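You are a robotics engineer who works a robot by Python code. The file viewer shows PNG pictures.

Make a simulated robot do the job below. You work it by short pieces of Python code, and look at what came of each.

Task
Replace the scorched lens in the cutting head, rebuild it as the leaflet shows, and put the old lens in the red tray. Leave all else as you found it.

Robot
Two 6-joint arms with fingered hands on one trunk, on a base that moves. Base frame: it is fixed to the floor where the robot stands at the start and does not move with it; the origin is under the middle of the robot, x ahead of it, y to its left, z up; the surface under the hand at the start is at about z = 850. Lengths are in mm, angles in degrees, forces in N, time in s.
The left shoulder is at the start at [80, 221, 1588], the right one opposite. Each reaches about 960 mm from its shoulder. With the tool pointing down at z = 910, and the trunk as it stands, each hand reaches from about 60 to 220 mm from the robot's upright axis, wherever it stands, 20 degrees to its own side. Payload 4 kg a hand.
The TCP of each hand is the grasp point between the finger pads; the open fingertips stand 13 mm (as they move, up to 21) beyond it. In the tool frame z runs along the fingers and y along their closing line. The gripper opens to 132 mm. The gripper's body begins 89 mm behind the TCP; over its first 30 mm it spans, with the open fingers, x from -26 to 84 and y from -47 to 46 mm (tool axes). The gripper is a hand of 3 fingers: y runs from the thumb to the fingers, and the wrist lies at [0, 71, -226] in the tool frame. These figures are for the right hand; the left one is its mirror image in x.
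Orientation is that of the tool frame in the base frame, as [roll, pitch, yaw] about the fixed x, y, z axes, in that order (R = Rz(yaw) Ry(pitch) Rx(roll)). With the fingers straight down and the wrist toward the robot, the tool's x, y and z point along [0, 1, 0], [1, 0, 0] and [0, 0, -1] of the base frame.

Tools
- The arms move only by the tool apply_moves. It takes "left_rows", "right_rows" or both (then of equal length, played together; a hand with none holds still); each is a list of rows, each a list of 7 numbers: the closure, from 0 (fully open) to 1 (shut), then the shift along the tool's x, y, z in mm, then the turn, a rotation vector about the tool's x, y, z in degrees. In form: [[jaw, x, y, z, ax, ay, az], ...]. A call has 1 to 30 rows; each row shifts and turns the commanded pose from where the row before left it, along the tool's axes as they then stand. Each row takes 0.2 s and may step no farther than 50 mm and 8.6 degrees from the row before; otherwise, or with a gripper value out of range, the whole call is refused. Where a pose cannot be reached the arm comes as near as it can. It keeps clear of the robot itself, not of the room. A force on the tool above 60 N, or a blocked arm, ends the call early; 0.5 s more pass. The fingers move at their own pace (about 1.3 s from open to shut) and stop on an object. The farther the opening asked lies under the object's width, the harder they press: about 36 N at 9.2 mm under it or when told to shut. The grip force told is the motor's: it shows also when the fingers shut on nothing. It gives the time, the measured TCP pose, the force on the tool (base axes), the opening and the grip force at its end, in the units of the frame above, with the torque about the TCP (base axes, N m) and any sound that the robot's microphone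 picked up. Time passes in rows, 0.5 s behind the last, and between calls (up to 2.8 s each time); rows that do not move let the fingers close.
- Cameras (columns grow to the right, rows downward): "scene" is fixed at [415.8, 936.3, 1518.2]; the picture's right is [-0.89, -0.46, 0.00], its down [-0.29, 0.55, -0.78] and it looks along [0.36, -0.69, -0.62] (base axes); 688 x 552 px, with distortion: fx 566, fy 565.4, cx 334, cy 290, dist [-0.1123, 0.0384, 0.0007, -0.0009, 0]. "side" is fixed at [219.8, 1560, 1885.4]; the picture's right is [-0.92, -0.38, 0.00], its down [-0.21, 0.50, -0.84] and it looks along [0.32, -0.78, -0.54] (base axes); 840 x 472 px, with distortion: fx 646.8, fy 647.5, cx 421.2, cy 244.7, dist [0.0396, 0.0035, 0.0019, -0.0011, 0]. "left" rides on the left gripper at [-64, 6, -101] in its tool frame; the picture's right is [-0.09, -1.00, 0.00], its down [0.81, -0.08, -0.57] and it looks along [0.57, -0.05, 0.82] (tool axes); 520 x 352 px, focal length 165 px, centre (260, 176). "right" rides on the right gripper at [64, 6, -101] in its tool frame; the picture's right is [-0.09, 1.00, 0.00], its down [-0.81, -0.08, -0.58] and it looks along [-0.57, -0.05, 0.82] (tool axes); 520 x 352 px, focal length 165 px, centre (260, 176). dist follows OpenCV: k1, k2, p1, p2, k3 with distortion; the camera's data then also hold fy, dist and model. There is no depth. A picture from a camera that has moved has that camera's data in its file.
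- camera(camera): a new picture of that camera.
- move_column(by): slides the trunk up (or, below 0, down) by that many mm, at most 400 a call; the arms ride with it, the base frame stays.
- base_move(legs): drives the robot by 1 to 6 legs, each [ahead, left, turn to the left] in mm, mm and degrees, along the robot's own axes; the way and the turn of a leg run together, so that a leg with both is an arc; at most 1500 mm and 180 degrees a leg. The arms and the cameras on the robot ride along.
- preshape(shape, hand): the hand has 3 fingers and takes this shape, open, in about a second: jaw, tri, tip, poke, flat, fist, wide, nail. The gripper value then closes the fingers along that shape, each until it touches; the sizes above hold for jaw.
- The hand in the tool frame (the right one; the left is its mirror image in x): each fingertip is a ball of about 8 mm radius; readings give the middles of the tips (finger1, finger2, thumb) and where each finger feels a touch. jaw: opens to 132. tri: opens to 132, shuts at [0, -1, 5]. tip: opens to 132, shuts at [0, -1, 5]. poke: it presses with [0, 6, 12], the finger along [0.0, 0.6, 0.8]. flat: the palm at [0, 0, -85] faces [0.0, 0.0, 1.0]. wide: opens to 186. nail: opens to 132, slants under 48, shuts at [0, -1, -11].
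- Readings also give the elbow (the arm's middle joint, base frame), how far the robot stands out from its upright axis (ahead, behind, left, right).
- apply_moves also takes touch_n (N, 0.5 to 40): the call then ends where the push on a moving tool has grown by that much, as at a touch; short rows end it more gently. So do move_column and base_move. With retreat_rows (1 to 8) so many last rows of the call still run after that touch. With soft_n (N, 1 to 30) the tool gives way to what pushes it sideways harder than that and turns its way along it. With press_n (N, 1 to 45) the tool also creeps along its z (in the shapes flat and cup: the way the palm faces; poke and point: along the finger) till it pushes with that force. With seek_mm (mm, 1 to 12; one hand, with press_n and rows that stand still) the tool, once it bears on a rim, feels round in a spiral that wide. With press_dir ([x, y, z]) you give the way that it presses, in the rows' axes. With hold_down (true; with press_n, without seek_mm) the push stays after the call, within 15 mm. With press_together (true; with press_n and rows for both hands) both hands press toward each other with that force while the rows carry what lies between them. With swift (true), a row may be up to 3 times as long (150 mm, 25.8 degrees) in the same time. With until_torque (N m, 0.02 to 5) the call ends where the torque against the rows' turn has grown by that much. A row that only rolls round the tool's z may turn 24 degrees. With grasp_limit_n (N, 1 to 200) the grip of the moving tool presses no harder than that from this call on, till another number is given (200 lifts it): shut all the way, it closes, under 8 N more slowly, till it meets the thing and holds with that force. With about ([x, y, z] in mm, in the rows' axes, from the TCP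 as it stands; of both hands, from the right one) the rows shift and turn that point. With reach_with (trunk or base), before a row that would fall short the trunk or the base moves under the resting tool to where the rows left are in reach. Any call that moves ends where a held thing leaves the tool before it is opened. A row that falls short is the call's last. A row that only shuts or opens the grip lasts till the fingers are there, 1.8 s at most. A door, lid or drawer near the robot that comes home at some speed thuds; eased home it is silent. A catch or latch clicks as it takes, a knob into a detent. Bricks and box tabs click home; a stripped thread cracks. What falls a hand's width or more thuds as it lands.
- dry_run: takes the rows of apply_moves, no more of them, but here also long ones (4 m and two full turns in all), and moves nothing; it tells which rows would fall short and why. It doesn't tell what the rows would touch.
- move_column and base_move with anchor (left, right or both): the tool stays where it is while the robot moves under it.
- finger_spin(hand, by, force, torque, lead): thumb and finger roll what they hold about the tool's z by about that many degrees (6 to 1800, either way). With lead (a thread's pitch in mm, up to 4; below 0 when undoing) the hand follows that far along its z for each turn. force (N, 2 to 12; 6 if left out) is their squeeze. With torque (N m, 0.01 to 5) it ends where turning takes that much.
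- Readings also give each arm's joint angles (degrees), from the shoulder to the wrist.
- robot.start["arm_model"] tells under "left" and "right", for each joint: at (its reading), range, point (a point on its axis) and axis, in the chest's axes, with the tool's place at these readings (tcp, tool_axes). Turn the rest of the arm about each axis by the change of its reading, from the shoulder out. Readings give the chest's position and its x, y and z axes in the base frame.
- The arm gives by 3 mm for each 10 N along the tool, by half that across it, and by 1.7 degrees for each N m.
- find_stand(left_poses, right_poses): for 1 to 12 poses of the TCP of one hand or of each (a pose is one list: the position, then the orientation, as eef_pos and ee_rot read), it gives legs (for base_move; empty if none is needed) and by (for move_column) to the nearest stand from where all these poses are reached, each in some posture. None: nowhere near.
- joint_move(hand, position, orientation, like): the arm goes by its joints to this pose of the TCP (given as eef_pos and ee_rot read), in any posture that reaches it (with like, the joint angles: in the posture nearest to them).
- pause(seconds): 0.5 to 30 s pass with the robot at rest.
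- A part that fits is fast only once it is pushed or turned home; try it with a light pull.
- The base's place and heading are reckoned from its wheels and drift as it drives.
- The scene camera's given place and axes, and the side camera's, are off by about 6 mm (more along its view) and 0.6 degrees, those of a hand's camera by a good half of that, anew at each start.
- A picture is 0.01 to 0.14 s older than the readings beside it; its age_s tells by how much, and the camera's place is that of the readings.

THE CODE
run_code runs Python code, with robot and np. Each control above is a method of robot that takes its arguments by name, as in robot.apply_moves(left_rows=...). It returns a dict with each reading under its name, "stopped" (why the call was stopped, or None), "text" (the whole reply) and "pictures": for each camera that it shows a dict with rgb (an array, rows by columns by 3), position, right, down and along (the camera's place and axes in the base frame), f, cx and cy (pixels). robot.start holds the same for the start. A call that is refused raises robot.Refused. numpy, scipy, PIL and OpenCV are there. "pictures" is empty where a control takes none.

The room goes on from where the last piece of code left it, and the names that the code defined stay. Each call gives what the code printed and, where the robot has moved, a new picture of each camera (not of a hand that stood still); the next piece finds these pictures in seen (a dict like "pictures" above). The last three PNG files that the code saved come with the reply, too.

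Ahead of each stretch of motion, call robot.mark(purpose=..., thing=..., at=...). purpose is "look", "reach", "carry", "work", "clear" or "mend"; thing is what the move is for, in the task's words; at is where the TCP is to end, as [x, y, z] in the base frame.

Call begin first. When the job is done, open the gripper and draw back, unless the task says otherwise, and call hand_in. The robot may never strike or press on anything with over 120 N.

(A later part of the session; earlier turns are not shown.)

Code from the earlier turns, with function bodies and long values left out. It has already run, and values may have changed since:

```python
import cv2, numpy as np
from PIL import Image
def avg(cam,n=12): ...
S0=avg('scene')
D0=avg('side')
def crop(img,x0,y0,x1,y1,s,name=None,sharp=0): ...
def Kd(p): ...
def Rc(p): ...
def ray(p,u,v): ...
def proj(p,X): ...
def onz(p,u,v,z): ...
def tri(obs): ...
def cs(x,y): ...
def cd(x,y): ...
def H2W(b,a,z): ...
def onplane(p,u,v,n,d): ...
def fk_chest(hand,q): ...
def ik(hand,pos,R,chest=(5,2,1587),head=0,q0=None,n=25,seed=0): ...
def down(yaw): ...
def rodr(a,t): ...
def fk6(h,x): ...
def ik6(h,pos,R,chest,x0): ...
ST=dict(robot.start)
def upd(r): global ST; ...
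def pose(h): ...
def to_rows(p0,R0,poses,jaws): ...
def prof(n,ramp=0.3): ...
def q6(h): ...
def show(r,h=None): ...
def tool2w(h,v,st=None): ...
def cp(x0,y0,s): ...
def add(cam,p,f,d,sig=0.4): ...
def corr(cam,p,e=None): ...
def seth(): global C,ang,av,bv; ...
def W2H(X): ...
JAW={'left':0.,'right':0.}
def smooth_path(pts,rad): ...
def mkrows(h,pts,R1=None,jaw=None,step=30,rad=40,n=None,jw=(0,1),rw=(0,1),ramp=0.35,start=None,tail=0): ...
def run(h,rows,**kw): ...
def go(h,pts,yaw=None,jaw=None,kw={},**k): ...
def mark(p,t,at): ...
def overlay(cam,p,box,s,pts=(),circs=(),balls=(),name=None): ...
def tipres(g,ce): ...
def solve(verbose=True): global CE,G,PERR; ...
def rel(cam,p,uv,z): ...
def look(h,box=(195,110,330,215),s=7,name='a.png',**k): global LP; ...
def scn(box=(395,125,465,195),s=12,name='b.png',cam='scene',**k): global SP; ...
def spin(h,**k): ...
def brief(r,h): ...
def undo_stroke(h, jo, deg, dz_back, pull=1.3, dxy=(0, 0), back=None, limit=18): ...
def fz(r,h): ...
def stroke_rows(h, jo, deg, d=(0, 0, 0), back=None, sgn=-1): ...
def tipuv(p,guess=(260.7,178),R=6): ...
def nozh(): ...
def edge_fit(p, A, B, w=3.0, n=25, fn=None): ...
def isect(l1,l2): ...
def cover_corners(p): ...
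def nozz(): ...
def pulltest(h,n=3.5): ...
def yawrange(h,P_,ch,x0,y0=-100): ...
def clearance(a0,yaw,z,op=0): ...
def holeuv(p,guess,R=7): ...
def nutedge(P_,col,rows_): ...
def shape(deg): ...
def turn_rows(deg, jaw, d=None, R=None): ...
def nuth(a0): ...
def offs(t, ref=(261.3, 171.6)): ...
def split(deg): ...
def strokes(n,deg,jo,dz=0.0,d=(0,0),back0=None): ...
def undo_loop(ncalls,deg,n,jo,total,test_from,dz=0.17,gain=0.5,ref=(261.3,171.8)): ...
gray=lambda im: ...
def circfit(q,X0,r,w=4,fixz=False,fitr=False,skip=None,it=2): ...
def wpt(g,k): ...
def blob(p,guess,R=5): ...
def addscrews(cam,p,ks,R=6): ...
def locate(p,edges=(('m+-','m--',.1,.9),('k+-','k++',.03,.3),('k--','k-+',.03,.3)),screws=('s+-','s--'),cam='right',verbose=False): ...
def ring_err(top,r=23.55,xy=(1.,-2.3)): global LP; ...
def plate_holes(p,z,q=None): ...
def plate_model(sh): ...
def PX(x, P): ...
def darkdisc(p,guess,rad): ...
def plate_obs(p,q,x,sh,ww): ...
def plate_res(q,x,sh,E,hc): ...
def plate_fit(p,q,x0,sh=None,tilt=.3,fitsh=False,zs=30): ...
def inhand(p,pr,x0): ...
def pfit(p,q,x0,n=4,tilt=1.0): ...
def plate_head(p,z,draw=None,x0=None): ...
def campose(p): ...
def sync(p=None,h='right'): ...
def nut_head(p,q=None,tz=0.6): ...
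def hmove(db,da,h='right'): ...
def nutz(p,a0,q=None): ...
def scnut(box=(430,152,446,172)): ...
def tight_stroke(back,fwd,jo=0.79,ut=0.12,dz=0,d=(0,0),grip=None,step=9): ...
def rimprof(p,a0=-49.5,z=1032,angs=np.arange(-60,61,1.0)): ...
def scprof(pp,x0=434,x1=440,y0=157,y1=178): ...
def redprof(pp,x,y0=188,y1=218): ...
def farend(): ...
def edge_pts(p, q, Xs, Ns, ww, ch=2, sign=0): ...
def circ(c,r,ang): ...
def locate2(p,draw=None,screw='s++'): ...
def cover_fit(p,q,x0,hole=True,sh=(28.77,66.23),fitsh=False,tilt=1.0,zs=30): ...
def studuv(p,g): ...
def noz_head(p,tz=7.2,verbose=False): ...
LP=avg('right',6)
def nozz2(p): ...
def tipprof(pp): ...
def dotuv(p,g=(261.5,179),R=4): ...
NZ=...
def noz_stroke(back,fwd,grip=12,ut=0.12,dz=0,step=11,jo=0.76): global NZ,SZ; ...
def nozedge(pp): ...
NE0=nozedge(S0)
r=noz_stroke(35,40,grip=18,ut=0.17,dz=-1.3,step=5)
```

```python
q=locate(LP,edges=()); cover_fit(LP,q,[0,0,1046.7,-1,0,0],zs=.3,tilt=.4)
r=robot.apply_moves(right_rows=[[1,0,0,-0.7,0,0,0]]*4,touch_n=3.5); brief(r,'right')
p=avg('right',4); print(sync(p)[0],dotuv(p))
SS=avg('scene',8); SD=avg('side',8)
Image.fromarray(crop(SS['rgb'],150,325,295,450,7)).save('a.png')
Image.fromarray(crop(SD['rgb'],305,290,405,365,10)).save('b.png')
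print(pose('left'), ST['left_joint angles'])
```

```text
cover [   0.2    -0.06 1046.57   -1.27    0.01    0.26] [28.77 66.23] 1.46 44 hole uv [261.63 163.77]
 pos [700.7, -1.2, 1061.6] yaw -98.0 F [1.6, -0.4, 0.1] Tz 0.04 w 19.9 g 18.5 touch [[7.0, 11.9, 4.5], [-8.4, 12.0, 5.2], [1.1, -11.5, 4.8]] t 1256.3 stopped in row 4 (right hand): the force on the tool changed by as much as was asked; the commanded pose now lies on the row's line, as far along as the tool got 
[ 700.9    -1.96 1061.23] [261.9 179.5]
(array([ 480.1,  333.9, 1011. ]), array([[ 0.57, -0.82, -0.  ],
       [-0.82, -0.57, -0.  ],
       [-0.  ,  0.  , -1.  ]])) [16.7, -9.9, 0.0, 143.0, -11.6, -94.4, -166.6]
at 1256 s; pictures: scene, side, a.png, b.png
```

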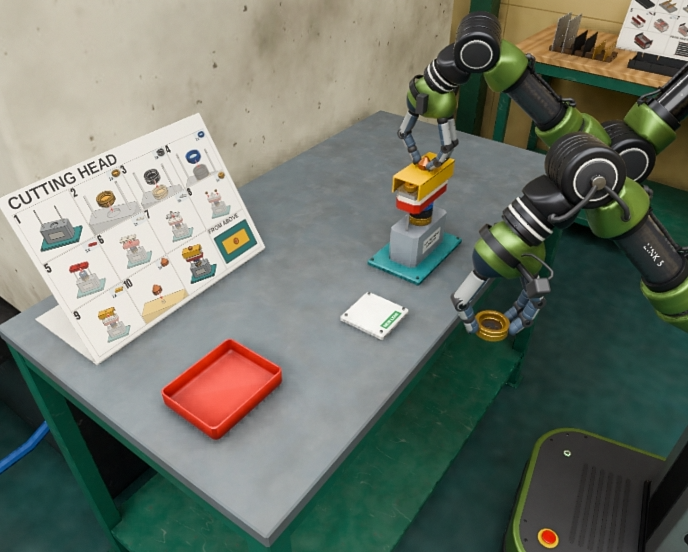

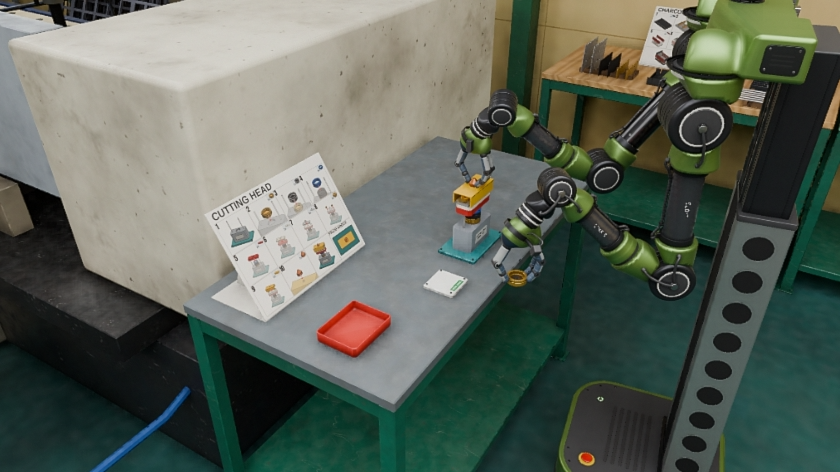

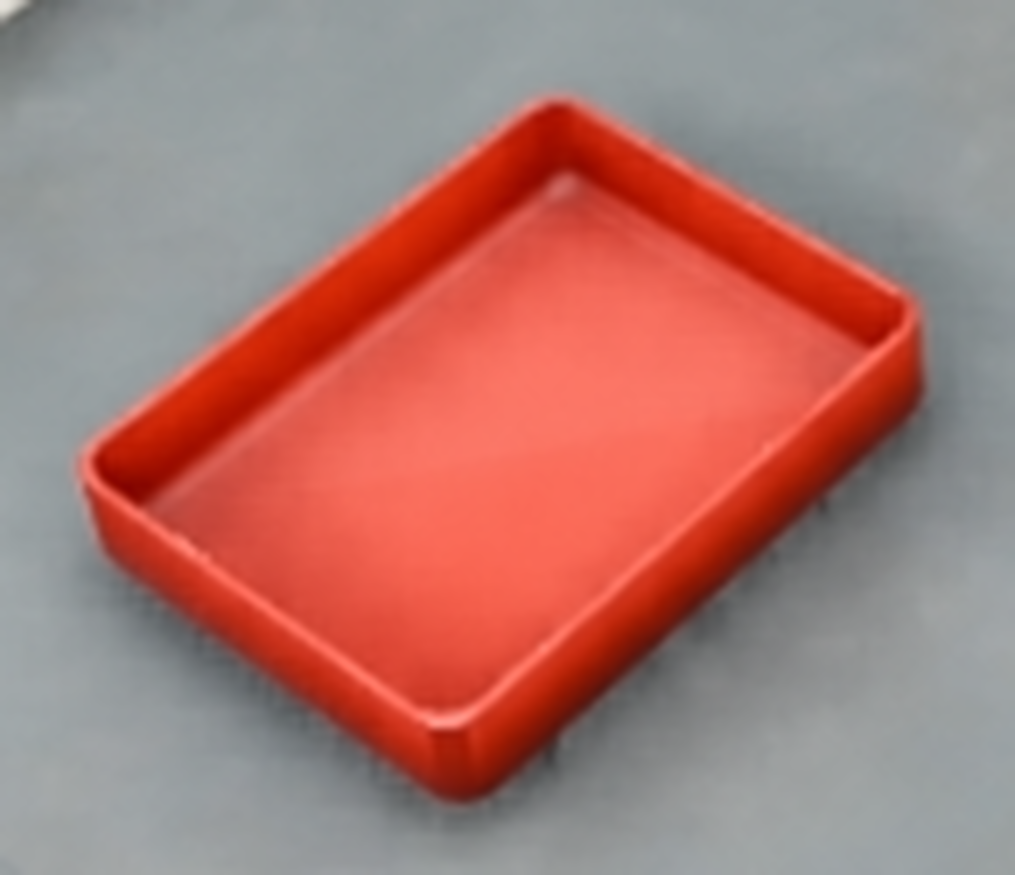

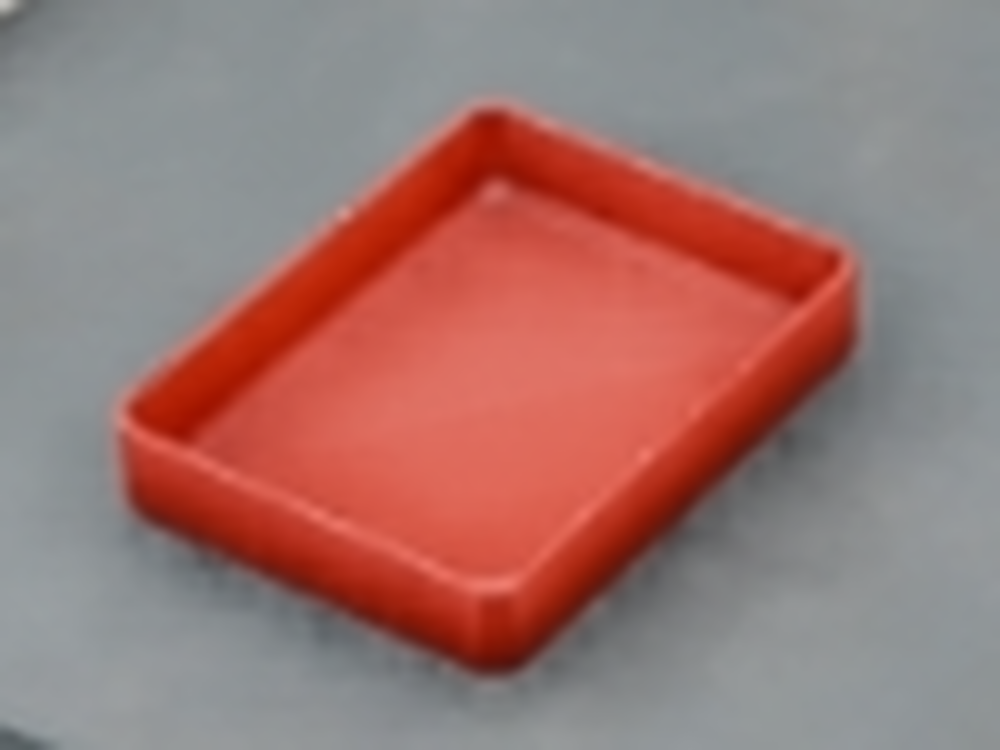

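```python
p=sync()[0]
RP=np.array([560,-260,1110.])
mark('clear','nozzle',RP)
r=robot.apply_moves(right_rows=[[0.68,0,0,0,0,0,0]]); JAW['right']=0.68; brief(r,'right')
p=sync()[0]
rows=mkrows('right',[[p[0],p[1],1112],RP],down(-112),jaw=0.35,step=32,rad=25,rw=(0.25,1),jw=(0.25,0.9))
print(len(rows),robot.dry_run(right_rows=rows)['text'][:60]); r=run('right',rows)
qs_=corr('scene',SS); qd_=corr('side',SD)
A=[(np.array(u)+.5)/7-.5+[150,325] for u in ((557,98),(915,302),(448,725),(85,465))]
B=[(np.array(u)+.5)/10-.5+[305,290] for u in ((490,104),(855,255),(490,590),(120,415))]
C=[]
for a_,b_ in zip(A,B):
    o1,d1=ray(qs_,*a_); o2,d2=ray(qd_,*b_); st=np.linalg.lstsq(np.c_[d1,-d2],o2-o1,rcond=None)[0]; X=(o1+st[0]*d1+o2+st[1]*d2)/2
    print(X,onz(qs_,*a_,877),onz(qd_,*b_,877)); C.append((onz(qs_,*a_,877)+onz(qd_,*b_,877))/2)
TC=np.mean(C,0); print(TC)
for nm,u in (('leaflet foot near',(98,363)),('leaflet foot far',(266,250))): print(nm,onz(qs_,*u,851))
JAW['left']=1
for yw in (-55,-50,-45,-40):
    rows=mkrows('left',[[TC[0]-30,TC[1]-12,985],[TC[0],TC[1],950],[TC[0],TC[1],874]],down(yw),step=30,rad=40,rw=(0.1,0.8))
    print(yw,len(rows),robot.dry_run(left_rows=rows)['text'][:300])
SF=avg('scene',8); Image.fromarray(np.hstack([crop(pp['rgb'],360,140,470,290,6) for pp in (S0,SF)])).save('b.png')
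```

```text
pos [700.9, -0.7, 1061.9] yaw -98.1 F [0.74, -0.28, -0.48] Tz 0.02 w 43.1 g 0.0 touch None t 1257.5 None 
16 every row is in reach
right fingertips at the last pose, as 
right pos [558.9, -259.1, 1109.2] rot [-179.9, 0.1, -112.1] F [-0.1, 0.7, 0.0] T [0.0, 0.0, 0.02] w 83.4 g 0.2 tips [[12.2, 50.2, 5.0], [-12.0, 50.1, 5.0], [-0.5, -51.4, 4.1]]
t 1261.6 stopped None | chest axes: [[1.0, 0.0004, -0.0017], [-0.0004, 1.0, -0.0001], [0.0017, 0.0001, 1.0]]
  >> ["right joints allow a turn about the tool's z of: [10.0, 0.0]"] []
  H: [ -96.62 -278.74 1109.2 ]
[873.75 417.75 884.36] [878.94 411.75 877.  ] [878.61 409.31 877.  ]
[764.82 434.99 882.5 ] [768.84 430.29 877.  ] [766.76 429.33 877.  ]
[791.34 576.33 880.18] [792.72 574.66 877.  ] [793.61 573.01 877.  ]
[899.69 557.86 883.36] [904.23 554.16 877.  ] [904.25 551.34 877.  ]
[835.99 491.73 877.  ]
leaflet foot near [1060.32  540.4   851.  ]
leaflet foot far [984.08 132.49 851.  ]
-55 23 every row is in reach
left fingertips at the last pose, as now bent (base frame): [[808.0, 488.0, 869.0], [820.0, 466.0, 869.0], [859.0, 508.0, 871.0]]
-50 23 every row is in reach
left fingertips at the last pose, as now bent (base frame): [[809.0, 485.0, 869.0], [822.0, 465.0, 869.0], [857.0, 510.0, 871.0]]
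-45 23 every row is in reach
left fingertips at the last pose, as now bent (base frame): [[810.0, 483.0, 869.0], [825.0, 464.0, 869.0], [856.0, 512.0, 871.0]]
-40 23 every row is in reach
left fingertips at the last pose, as now bent (base frame): [[811.0, 481.0, 869.0], [827.0, 463.0, 869.0], [854.0, 514.0, 871.0]]
at 1262 s; pictures: scene, right, side, b.png
```

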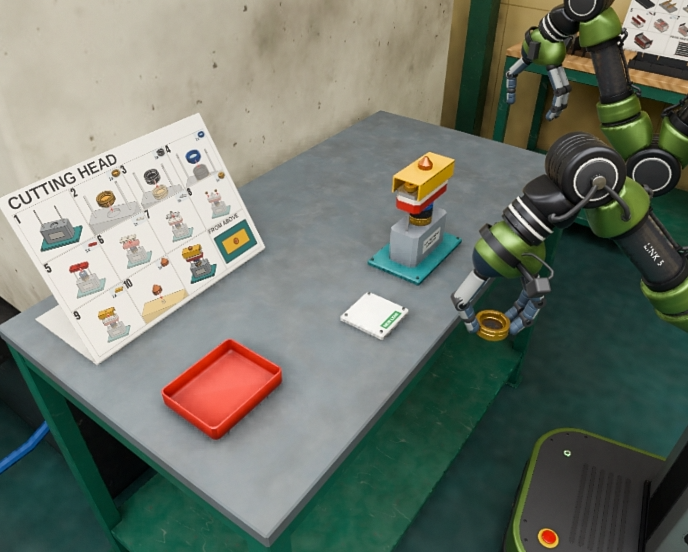

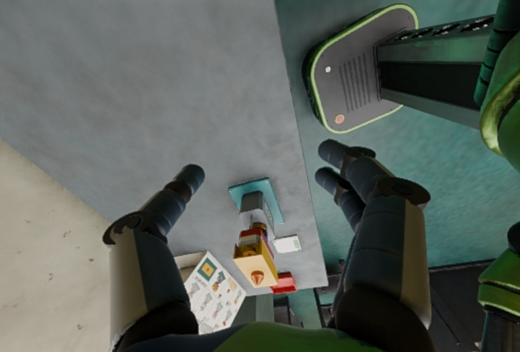

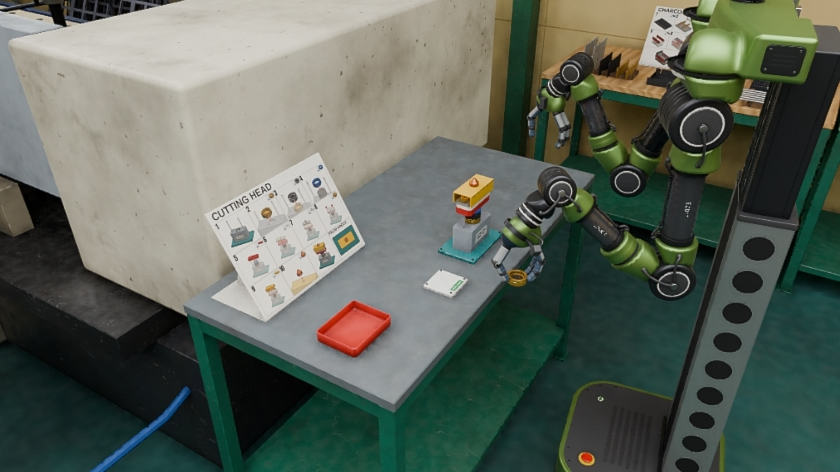

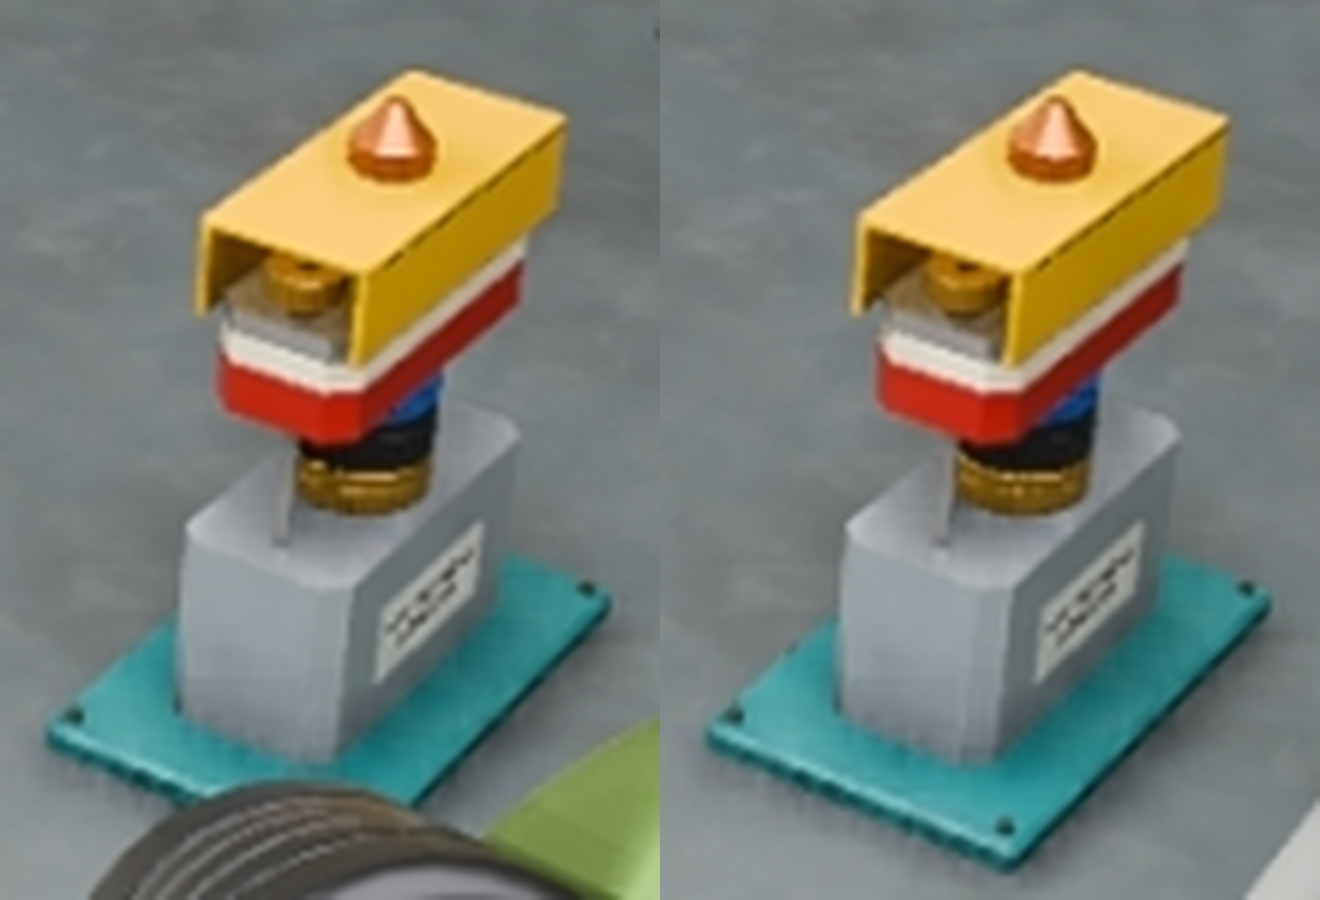

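```python
TC=np.array([833,494.])
mark('carry','old lens',[TC[0],TC[1],874])
rows=mkrows('left',[[TC[0]-30,TC[1]-12,985],[TC[0],TC[1],950],[TC[0],TC[1],886]],down(-50),step=32,rad=40,rw=(0.1,0.8))
print(len(rows)); r=run('left',rows); print(r['left_elbow'])
scn(box=(130,260,330,450),s=5)
```

```text
21
left pos [833.1, 493.3, 885.8] rot [-179.9, 0.0, -50.0] F [-0.2, -0.2, -1.6] T [0.04, -0.02, -0.01] w 39.2 g 18.2 tips [[-12.3, 25.7, 4.9], [11.4, 28.3, 6.1], [-0.3, -28.2, 4.0]]
t 1266.8 stopped None | chest axes: [[1.0, 0.0004, -0.0031], [-0.0004, 1.0, -0.0007], [0.0031, 0.0007, 1.0]]
  >> ["left joints allow a turn about the tool's z of: [10.0, -30.0]"] ['left_touch: [[-8.8, 21.0, 5.3], [10.8, 22.9, 4.7], [0.9, -21.7, 4.0]]']
Traceback (most recent call last):
  File "code161", line 4, in <module>
    print(len(rows)); r=run('left',rows); print(r['left_elbow'])
                        ~~~^^^^^^^^^^^^^
  File "code12", line 37, in run
    print('  H:',W2H(r[h+'_eef_pos']))
                 ~~~^^^^^^^^^^^^^^^^^
  File "code12", line 7, in W2H
    def W2H(X): Y=np.array(X)-H2W(0,0,0); return np.array([Y@bv,Y@av,Y[2]])
                              ~~~^^^^^^^
  File "code5", line 4, in H2W
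    def H2W(b,a,z): return np.array([C[0],C[1],0])+b*bv+a*av+np.array([0,0,z])
                           ~~~~~~~~^^^^^^^^^^^^^^^
ValueError: setting an array element with a sequence. The requested array has an inhomogeneous shape after 1 dimensions. The detected shape was (3,) + inhomogeneous part.
at 1267 s; pictures: scene, left, side
```

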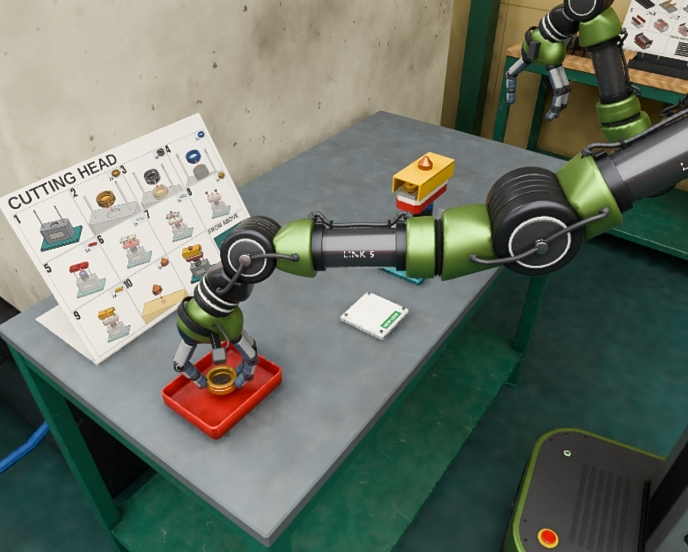

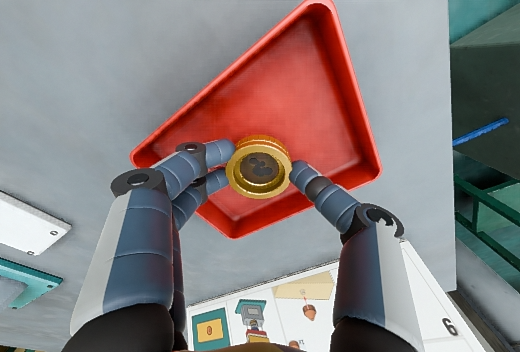

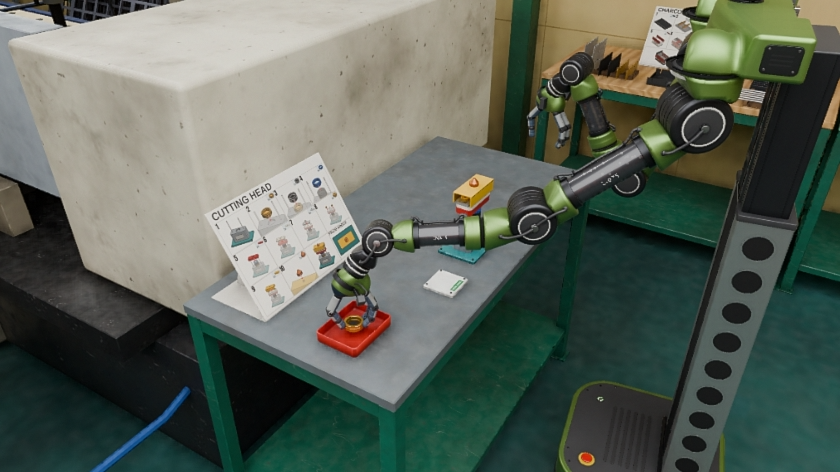

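```python
C=np.array([G['cx'],G['cy']])
r=robot.apply_moves(left_rows=[[1,0,0,2.5,0,0,0]]*3+[[1,0,0,1.5,0,0,0]]*9,touch_n=3.5); brief(r,'left')
scn(box=(150,310,300,450),s=6)
```

```text
pos [833.4, 494.4, 875.2] yaw -50.1 F [-1.2, -0.6, 0.9] Tz 0.0 w 39.8 g 18.2 touch [[-9.1, 21.1, 5.5], [11.6, 23.2, 4.5], [0.6, -21.3, 4.1]] t 1268.9 stopped in row 8 (left hand): the force on the tool changed by as much as was asked; the commanded pose now lies on the row's line, as far along as the tool got
at 1269 s; pictures: scene, left, side, b.png
```

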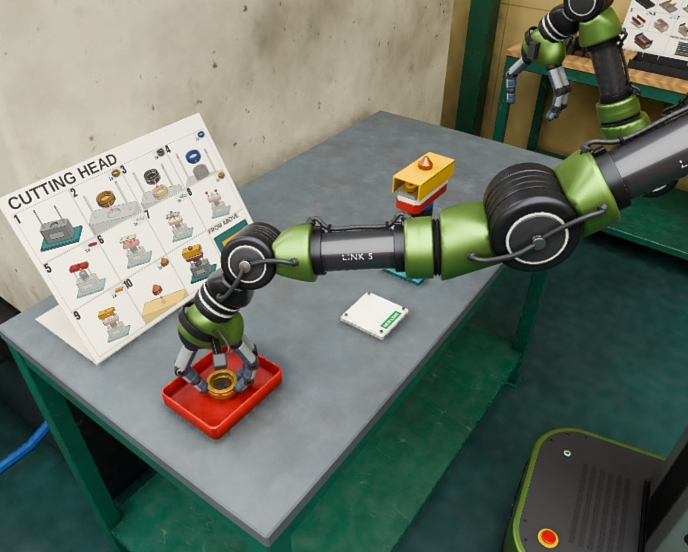

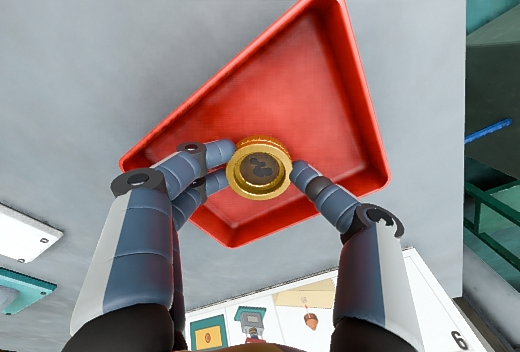

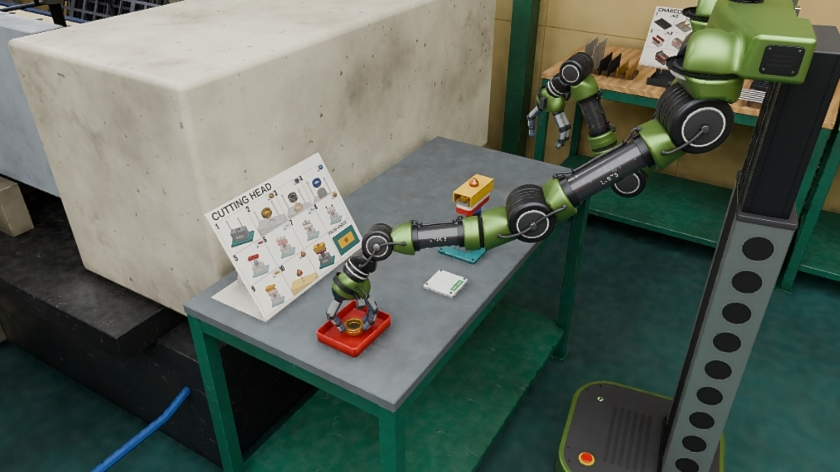

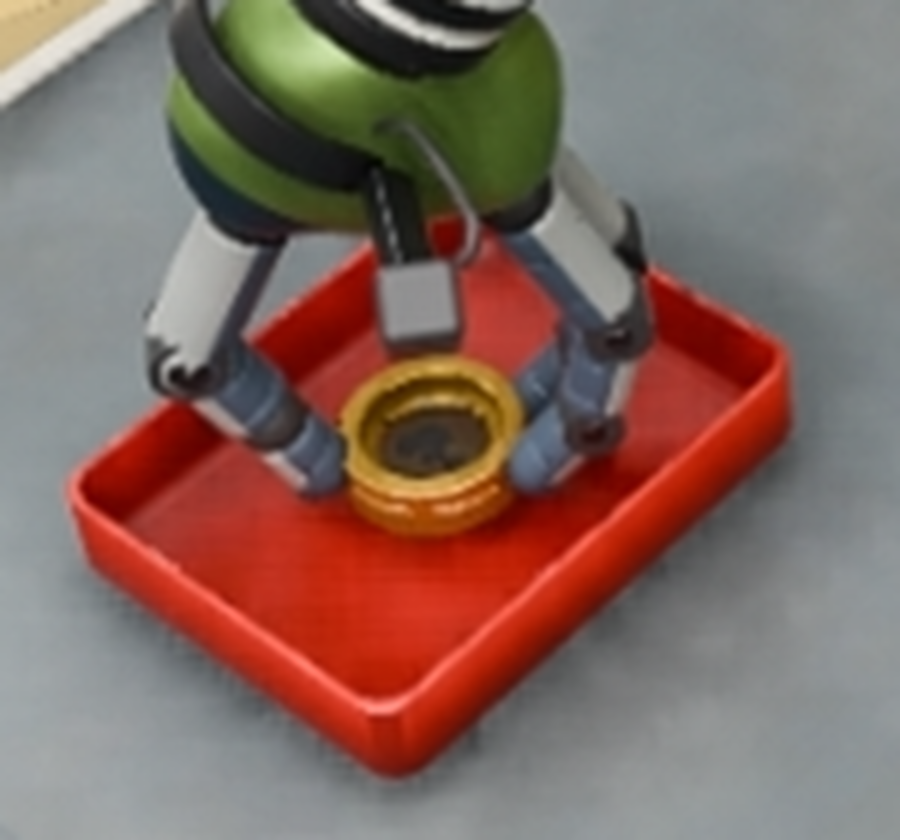

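```python
LPk=np.array([560,380,1060.])
mark('clear','old lens',LPk)
r=robot.apply_moves(left_rows=[[0.55,0,0,0,0,0,0]]); JAW['left']=0.55; brief(r,'left')
p,R=pose('left')
rows=mkrows('left',[[p[0],p[1],975],LPk],down(-52),jaw=0.3,step=32,rad=35,jw=(0.3,0.9),rw=(0.3,1))
print(len(rows),robot.dry_run(left_rows=rows)['text'][:60]); r=run('left',rows)
SF=avg('scene',8); DF=avg('side',8)
Image.fromarray(np.hstack([crop(pp['rgb'],0,90,560,470,1) for pp in (S0,SF)])).save('a.png')
Image.fromarray(crop(SF['rgb'],150,310,300,450,6)).save('b.png')
Image.fromarray(np.hstack([crop(pp['rgb'],425,165,510,305,6) for pp in (D0,DF)])).save('c.png')
```

```text
pos [833.1, 494.2, 874.7] yaw -50.1 F [0.08, 0.17, 0.17] Tz -0.01 w 58.8 g 0.1 touch None t 1270.1 None 
18 every row is in reach
left fingertips at the last pose, as n
left pos [559.6, 379.8, 1063.0] rot [179.5, 0.0, -51.5] F [0.4, 0.3, -0.5] T [0.01, 0.04, -0.03] w 91.9 g 0.1 tips [[-12.0, 53.8, 4.8], [12.2, 54.4, 4.9], [0.1, -55.5, 3.6]]
t 1274.6 stopped None | chest axes: [[1.0, 0.0004, -0.002], [-0.0004, 1.0, -0.0003], [0.002, 0.0003, 1.0]]
  >> ["left joints allow a turn about the tool's z of: [0.0, -40.0]"] []
  H: [-202.39  351.35 1063.  ]
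at 1275 s; pictures: scene, left, side, a.png, b.png, c.png
```

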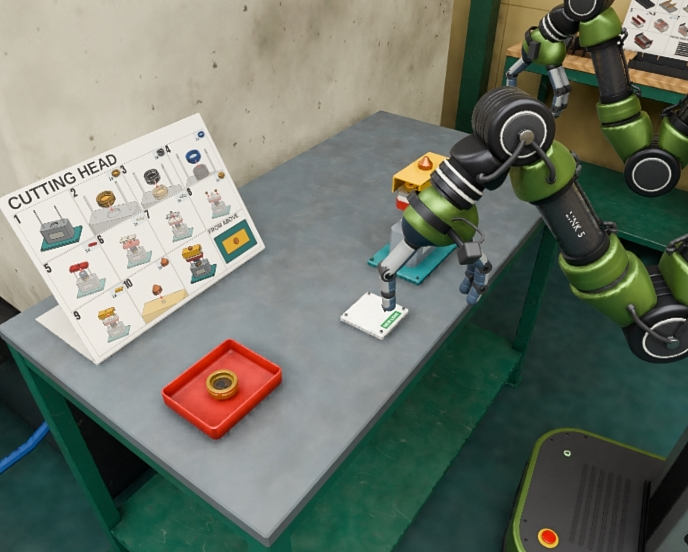

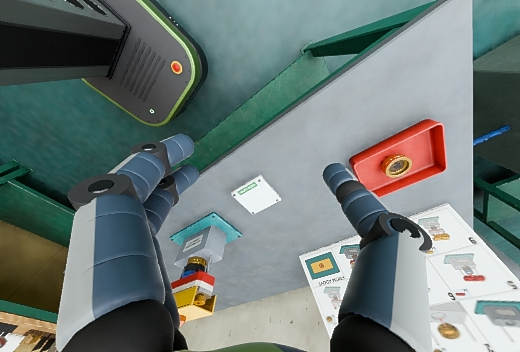

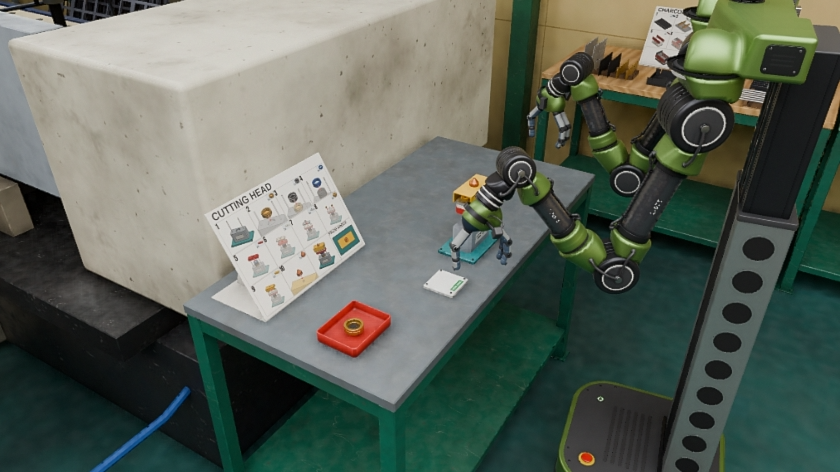

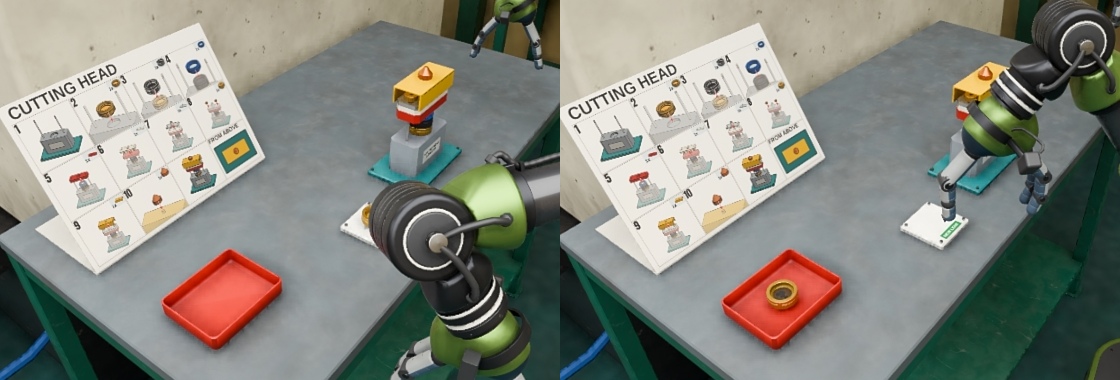

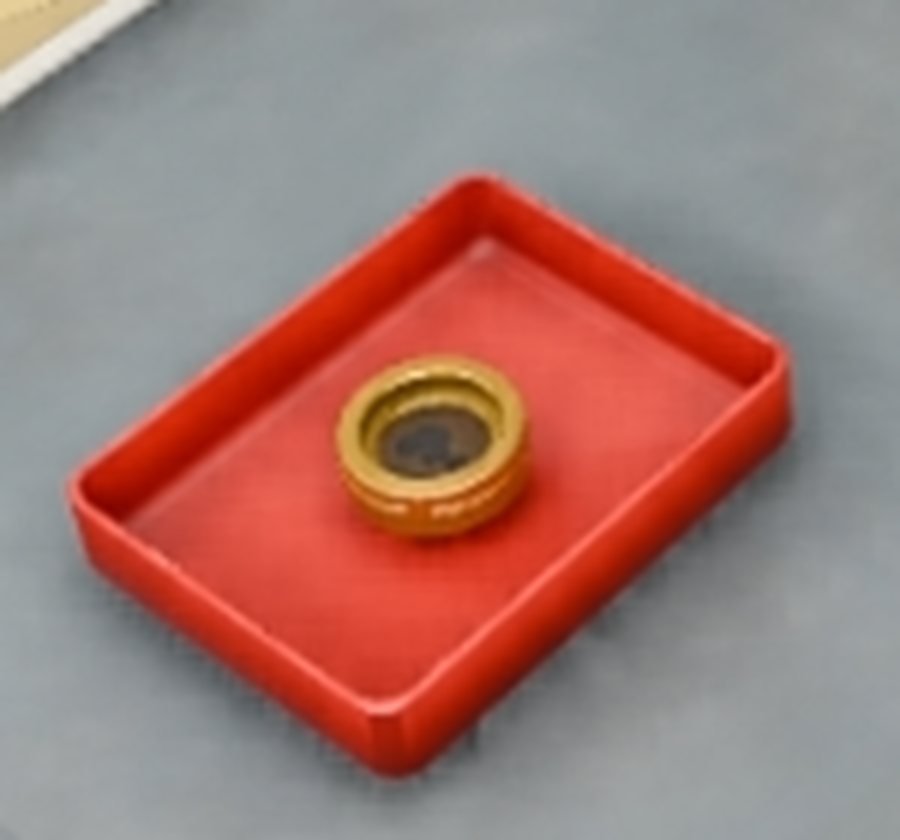

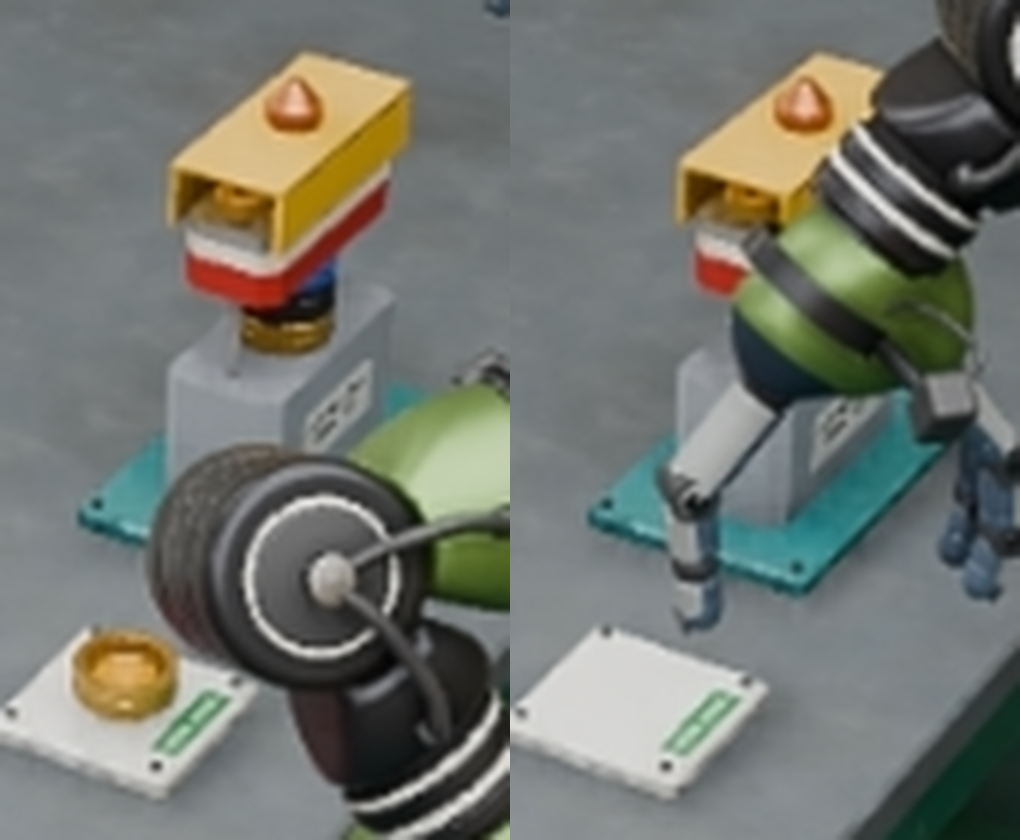

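Request:
hand_in()

```text
Handed in.
```

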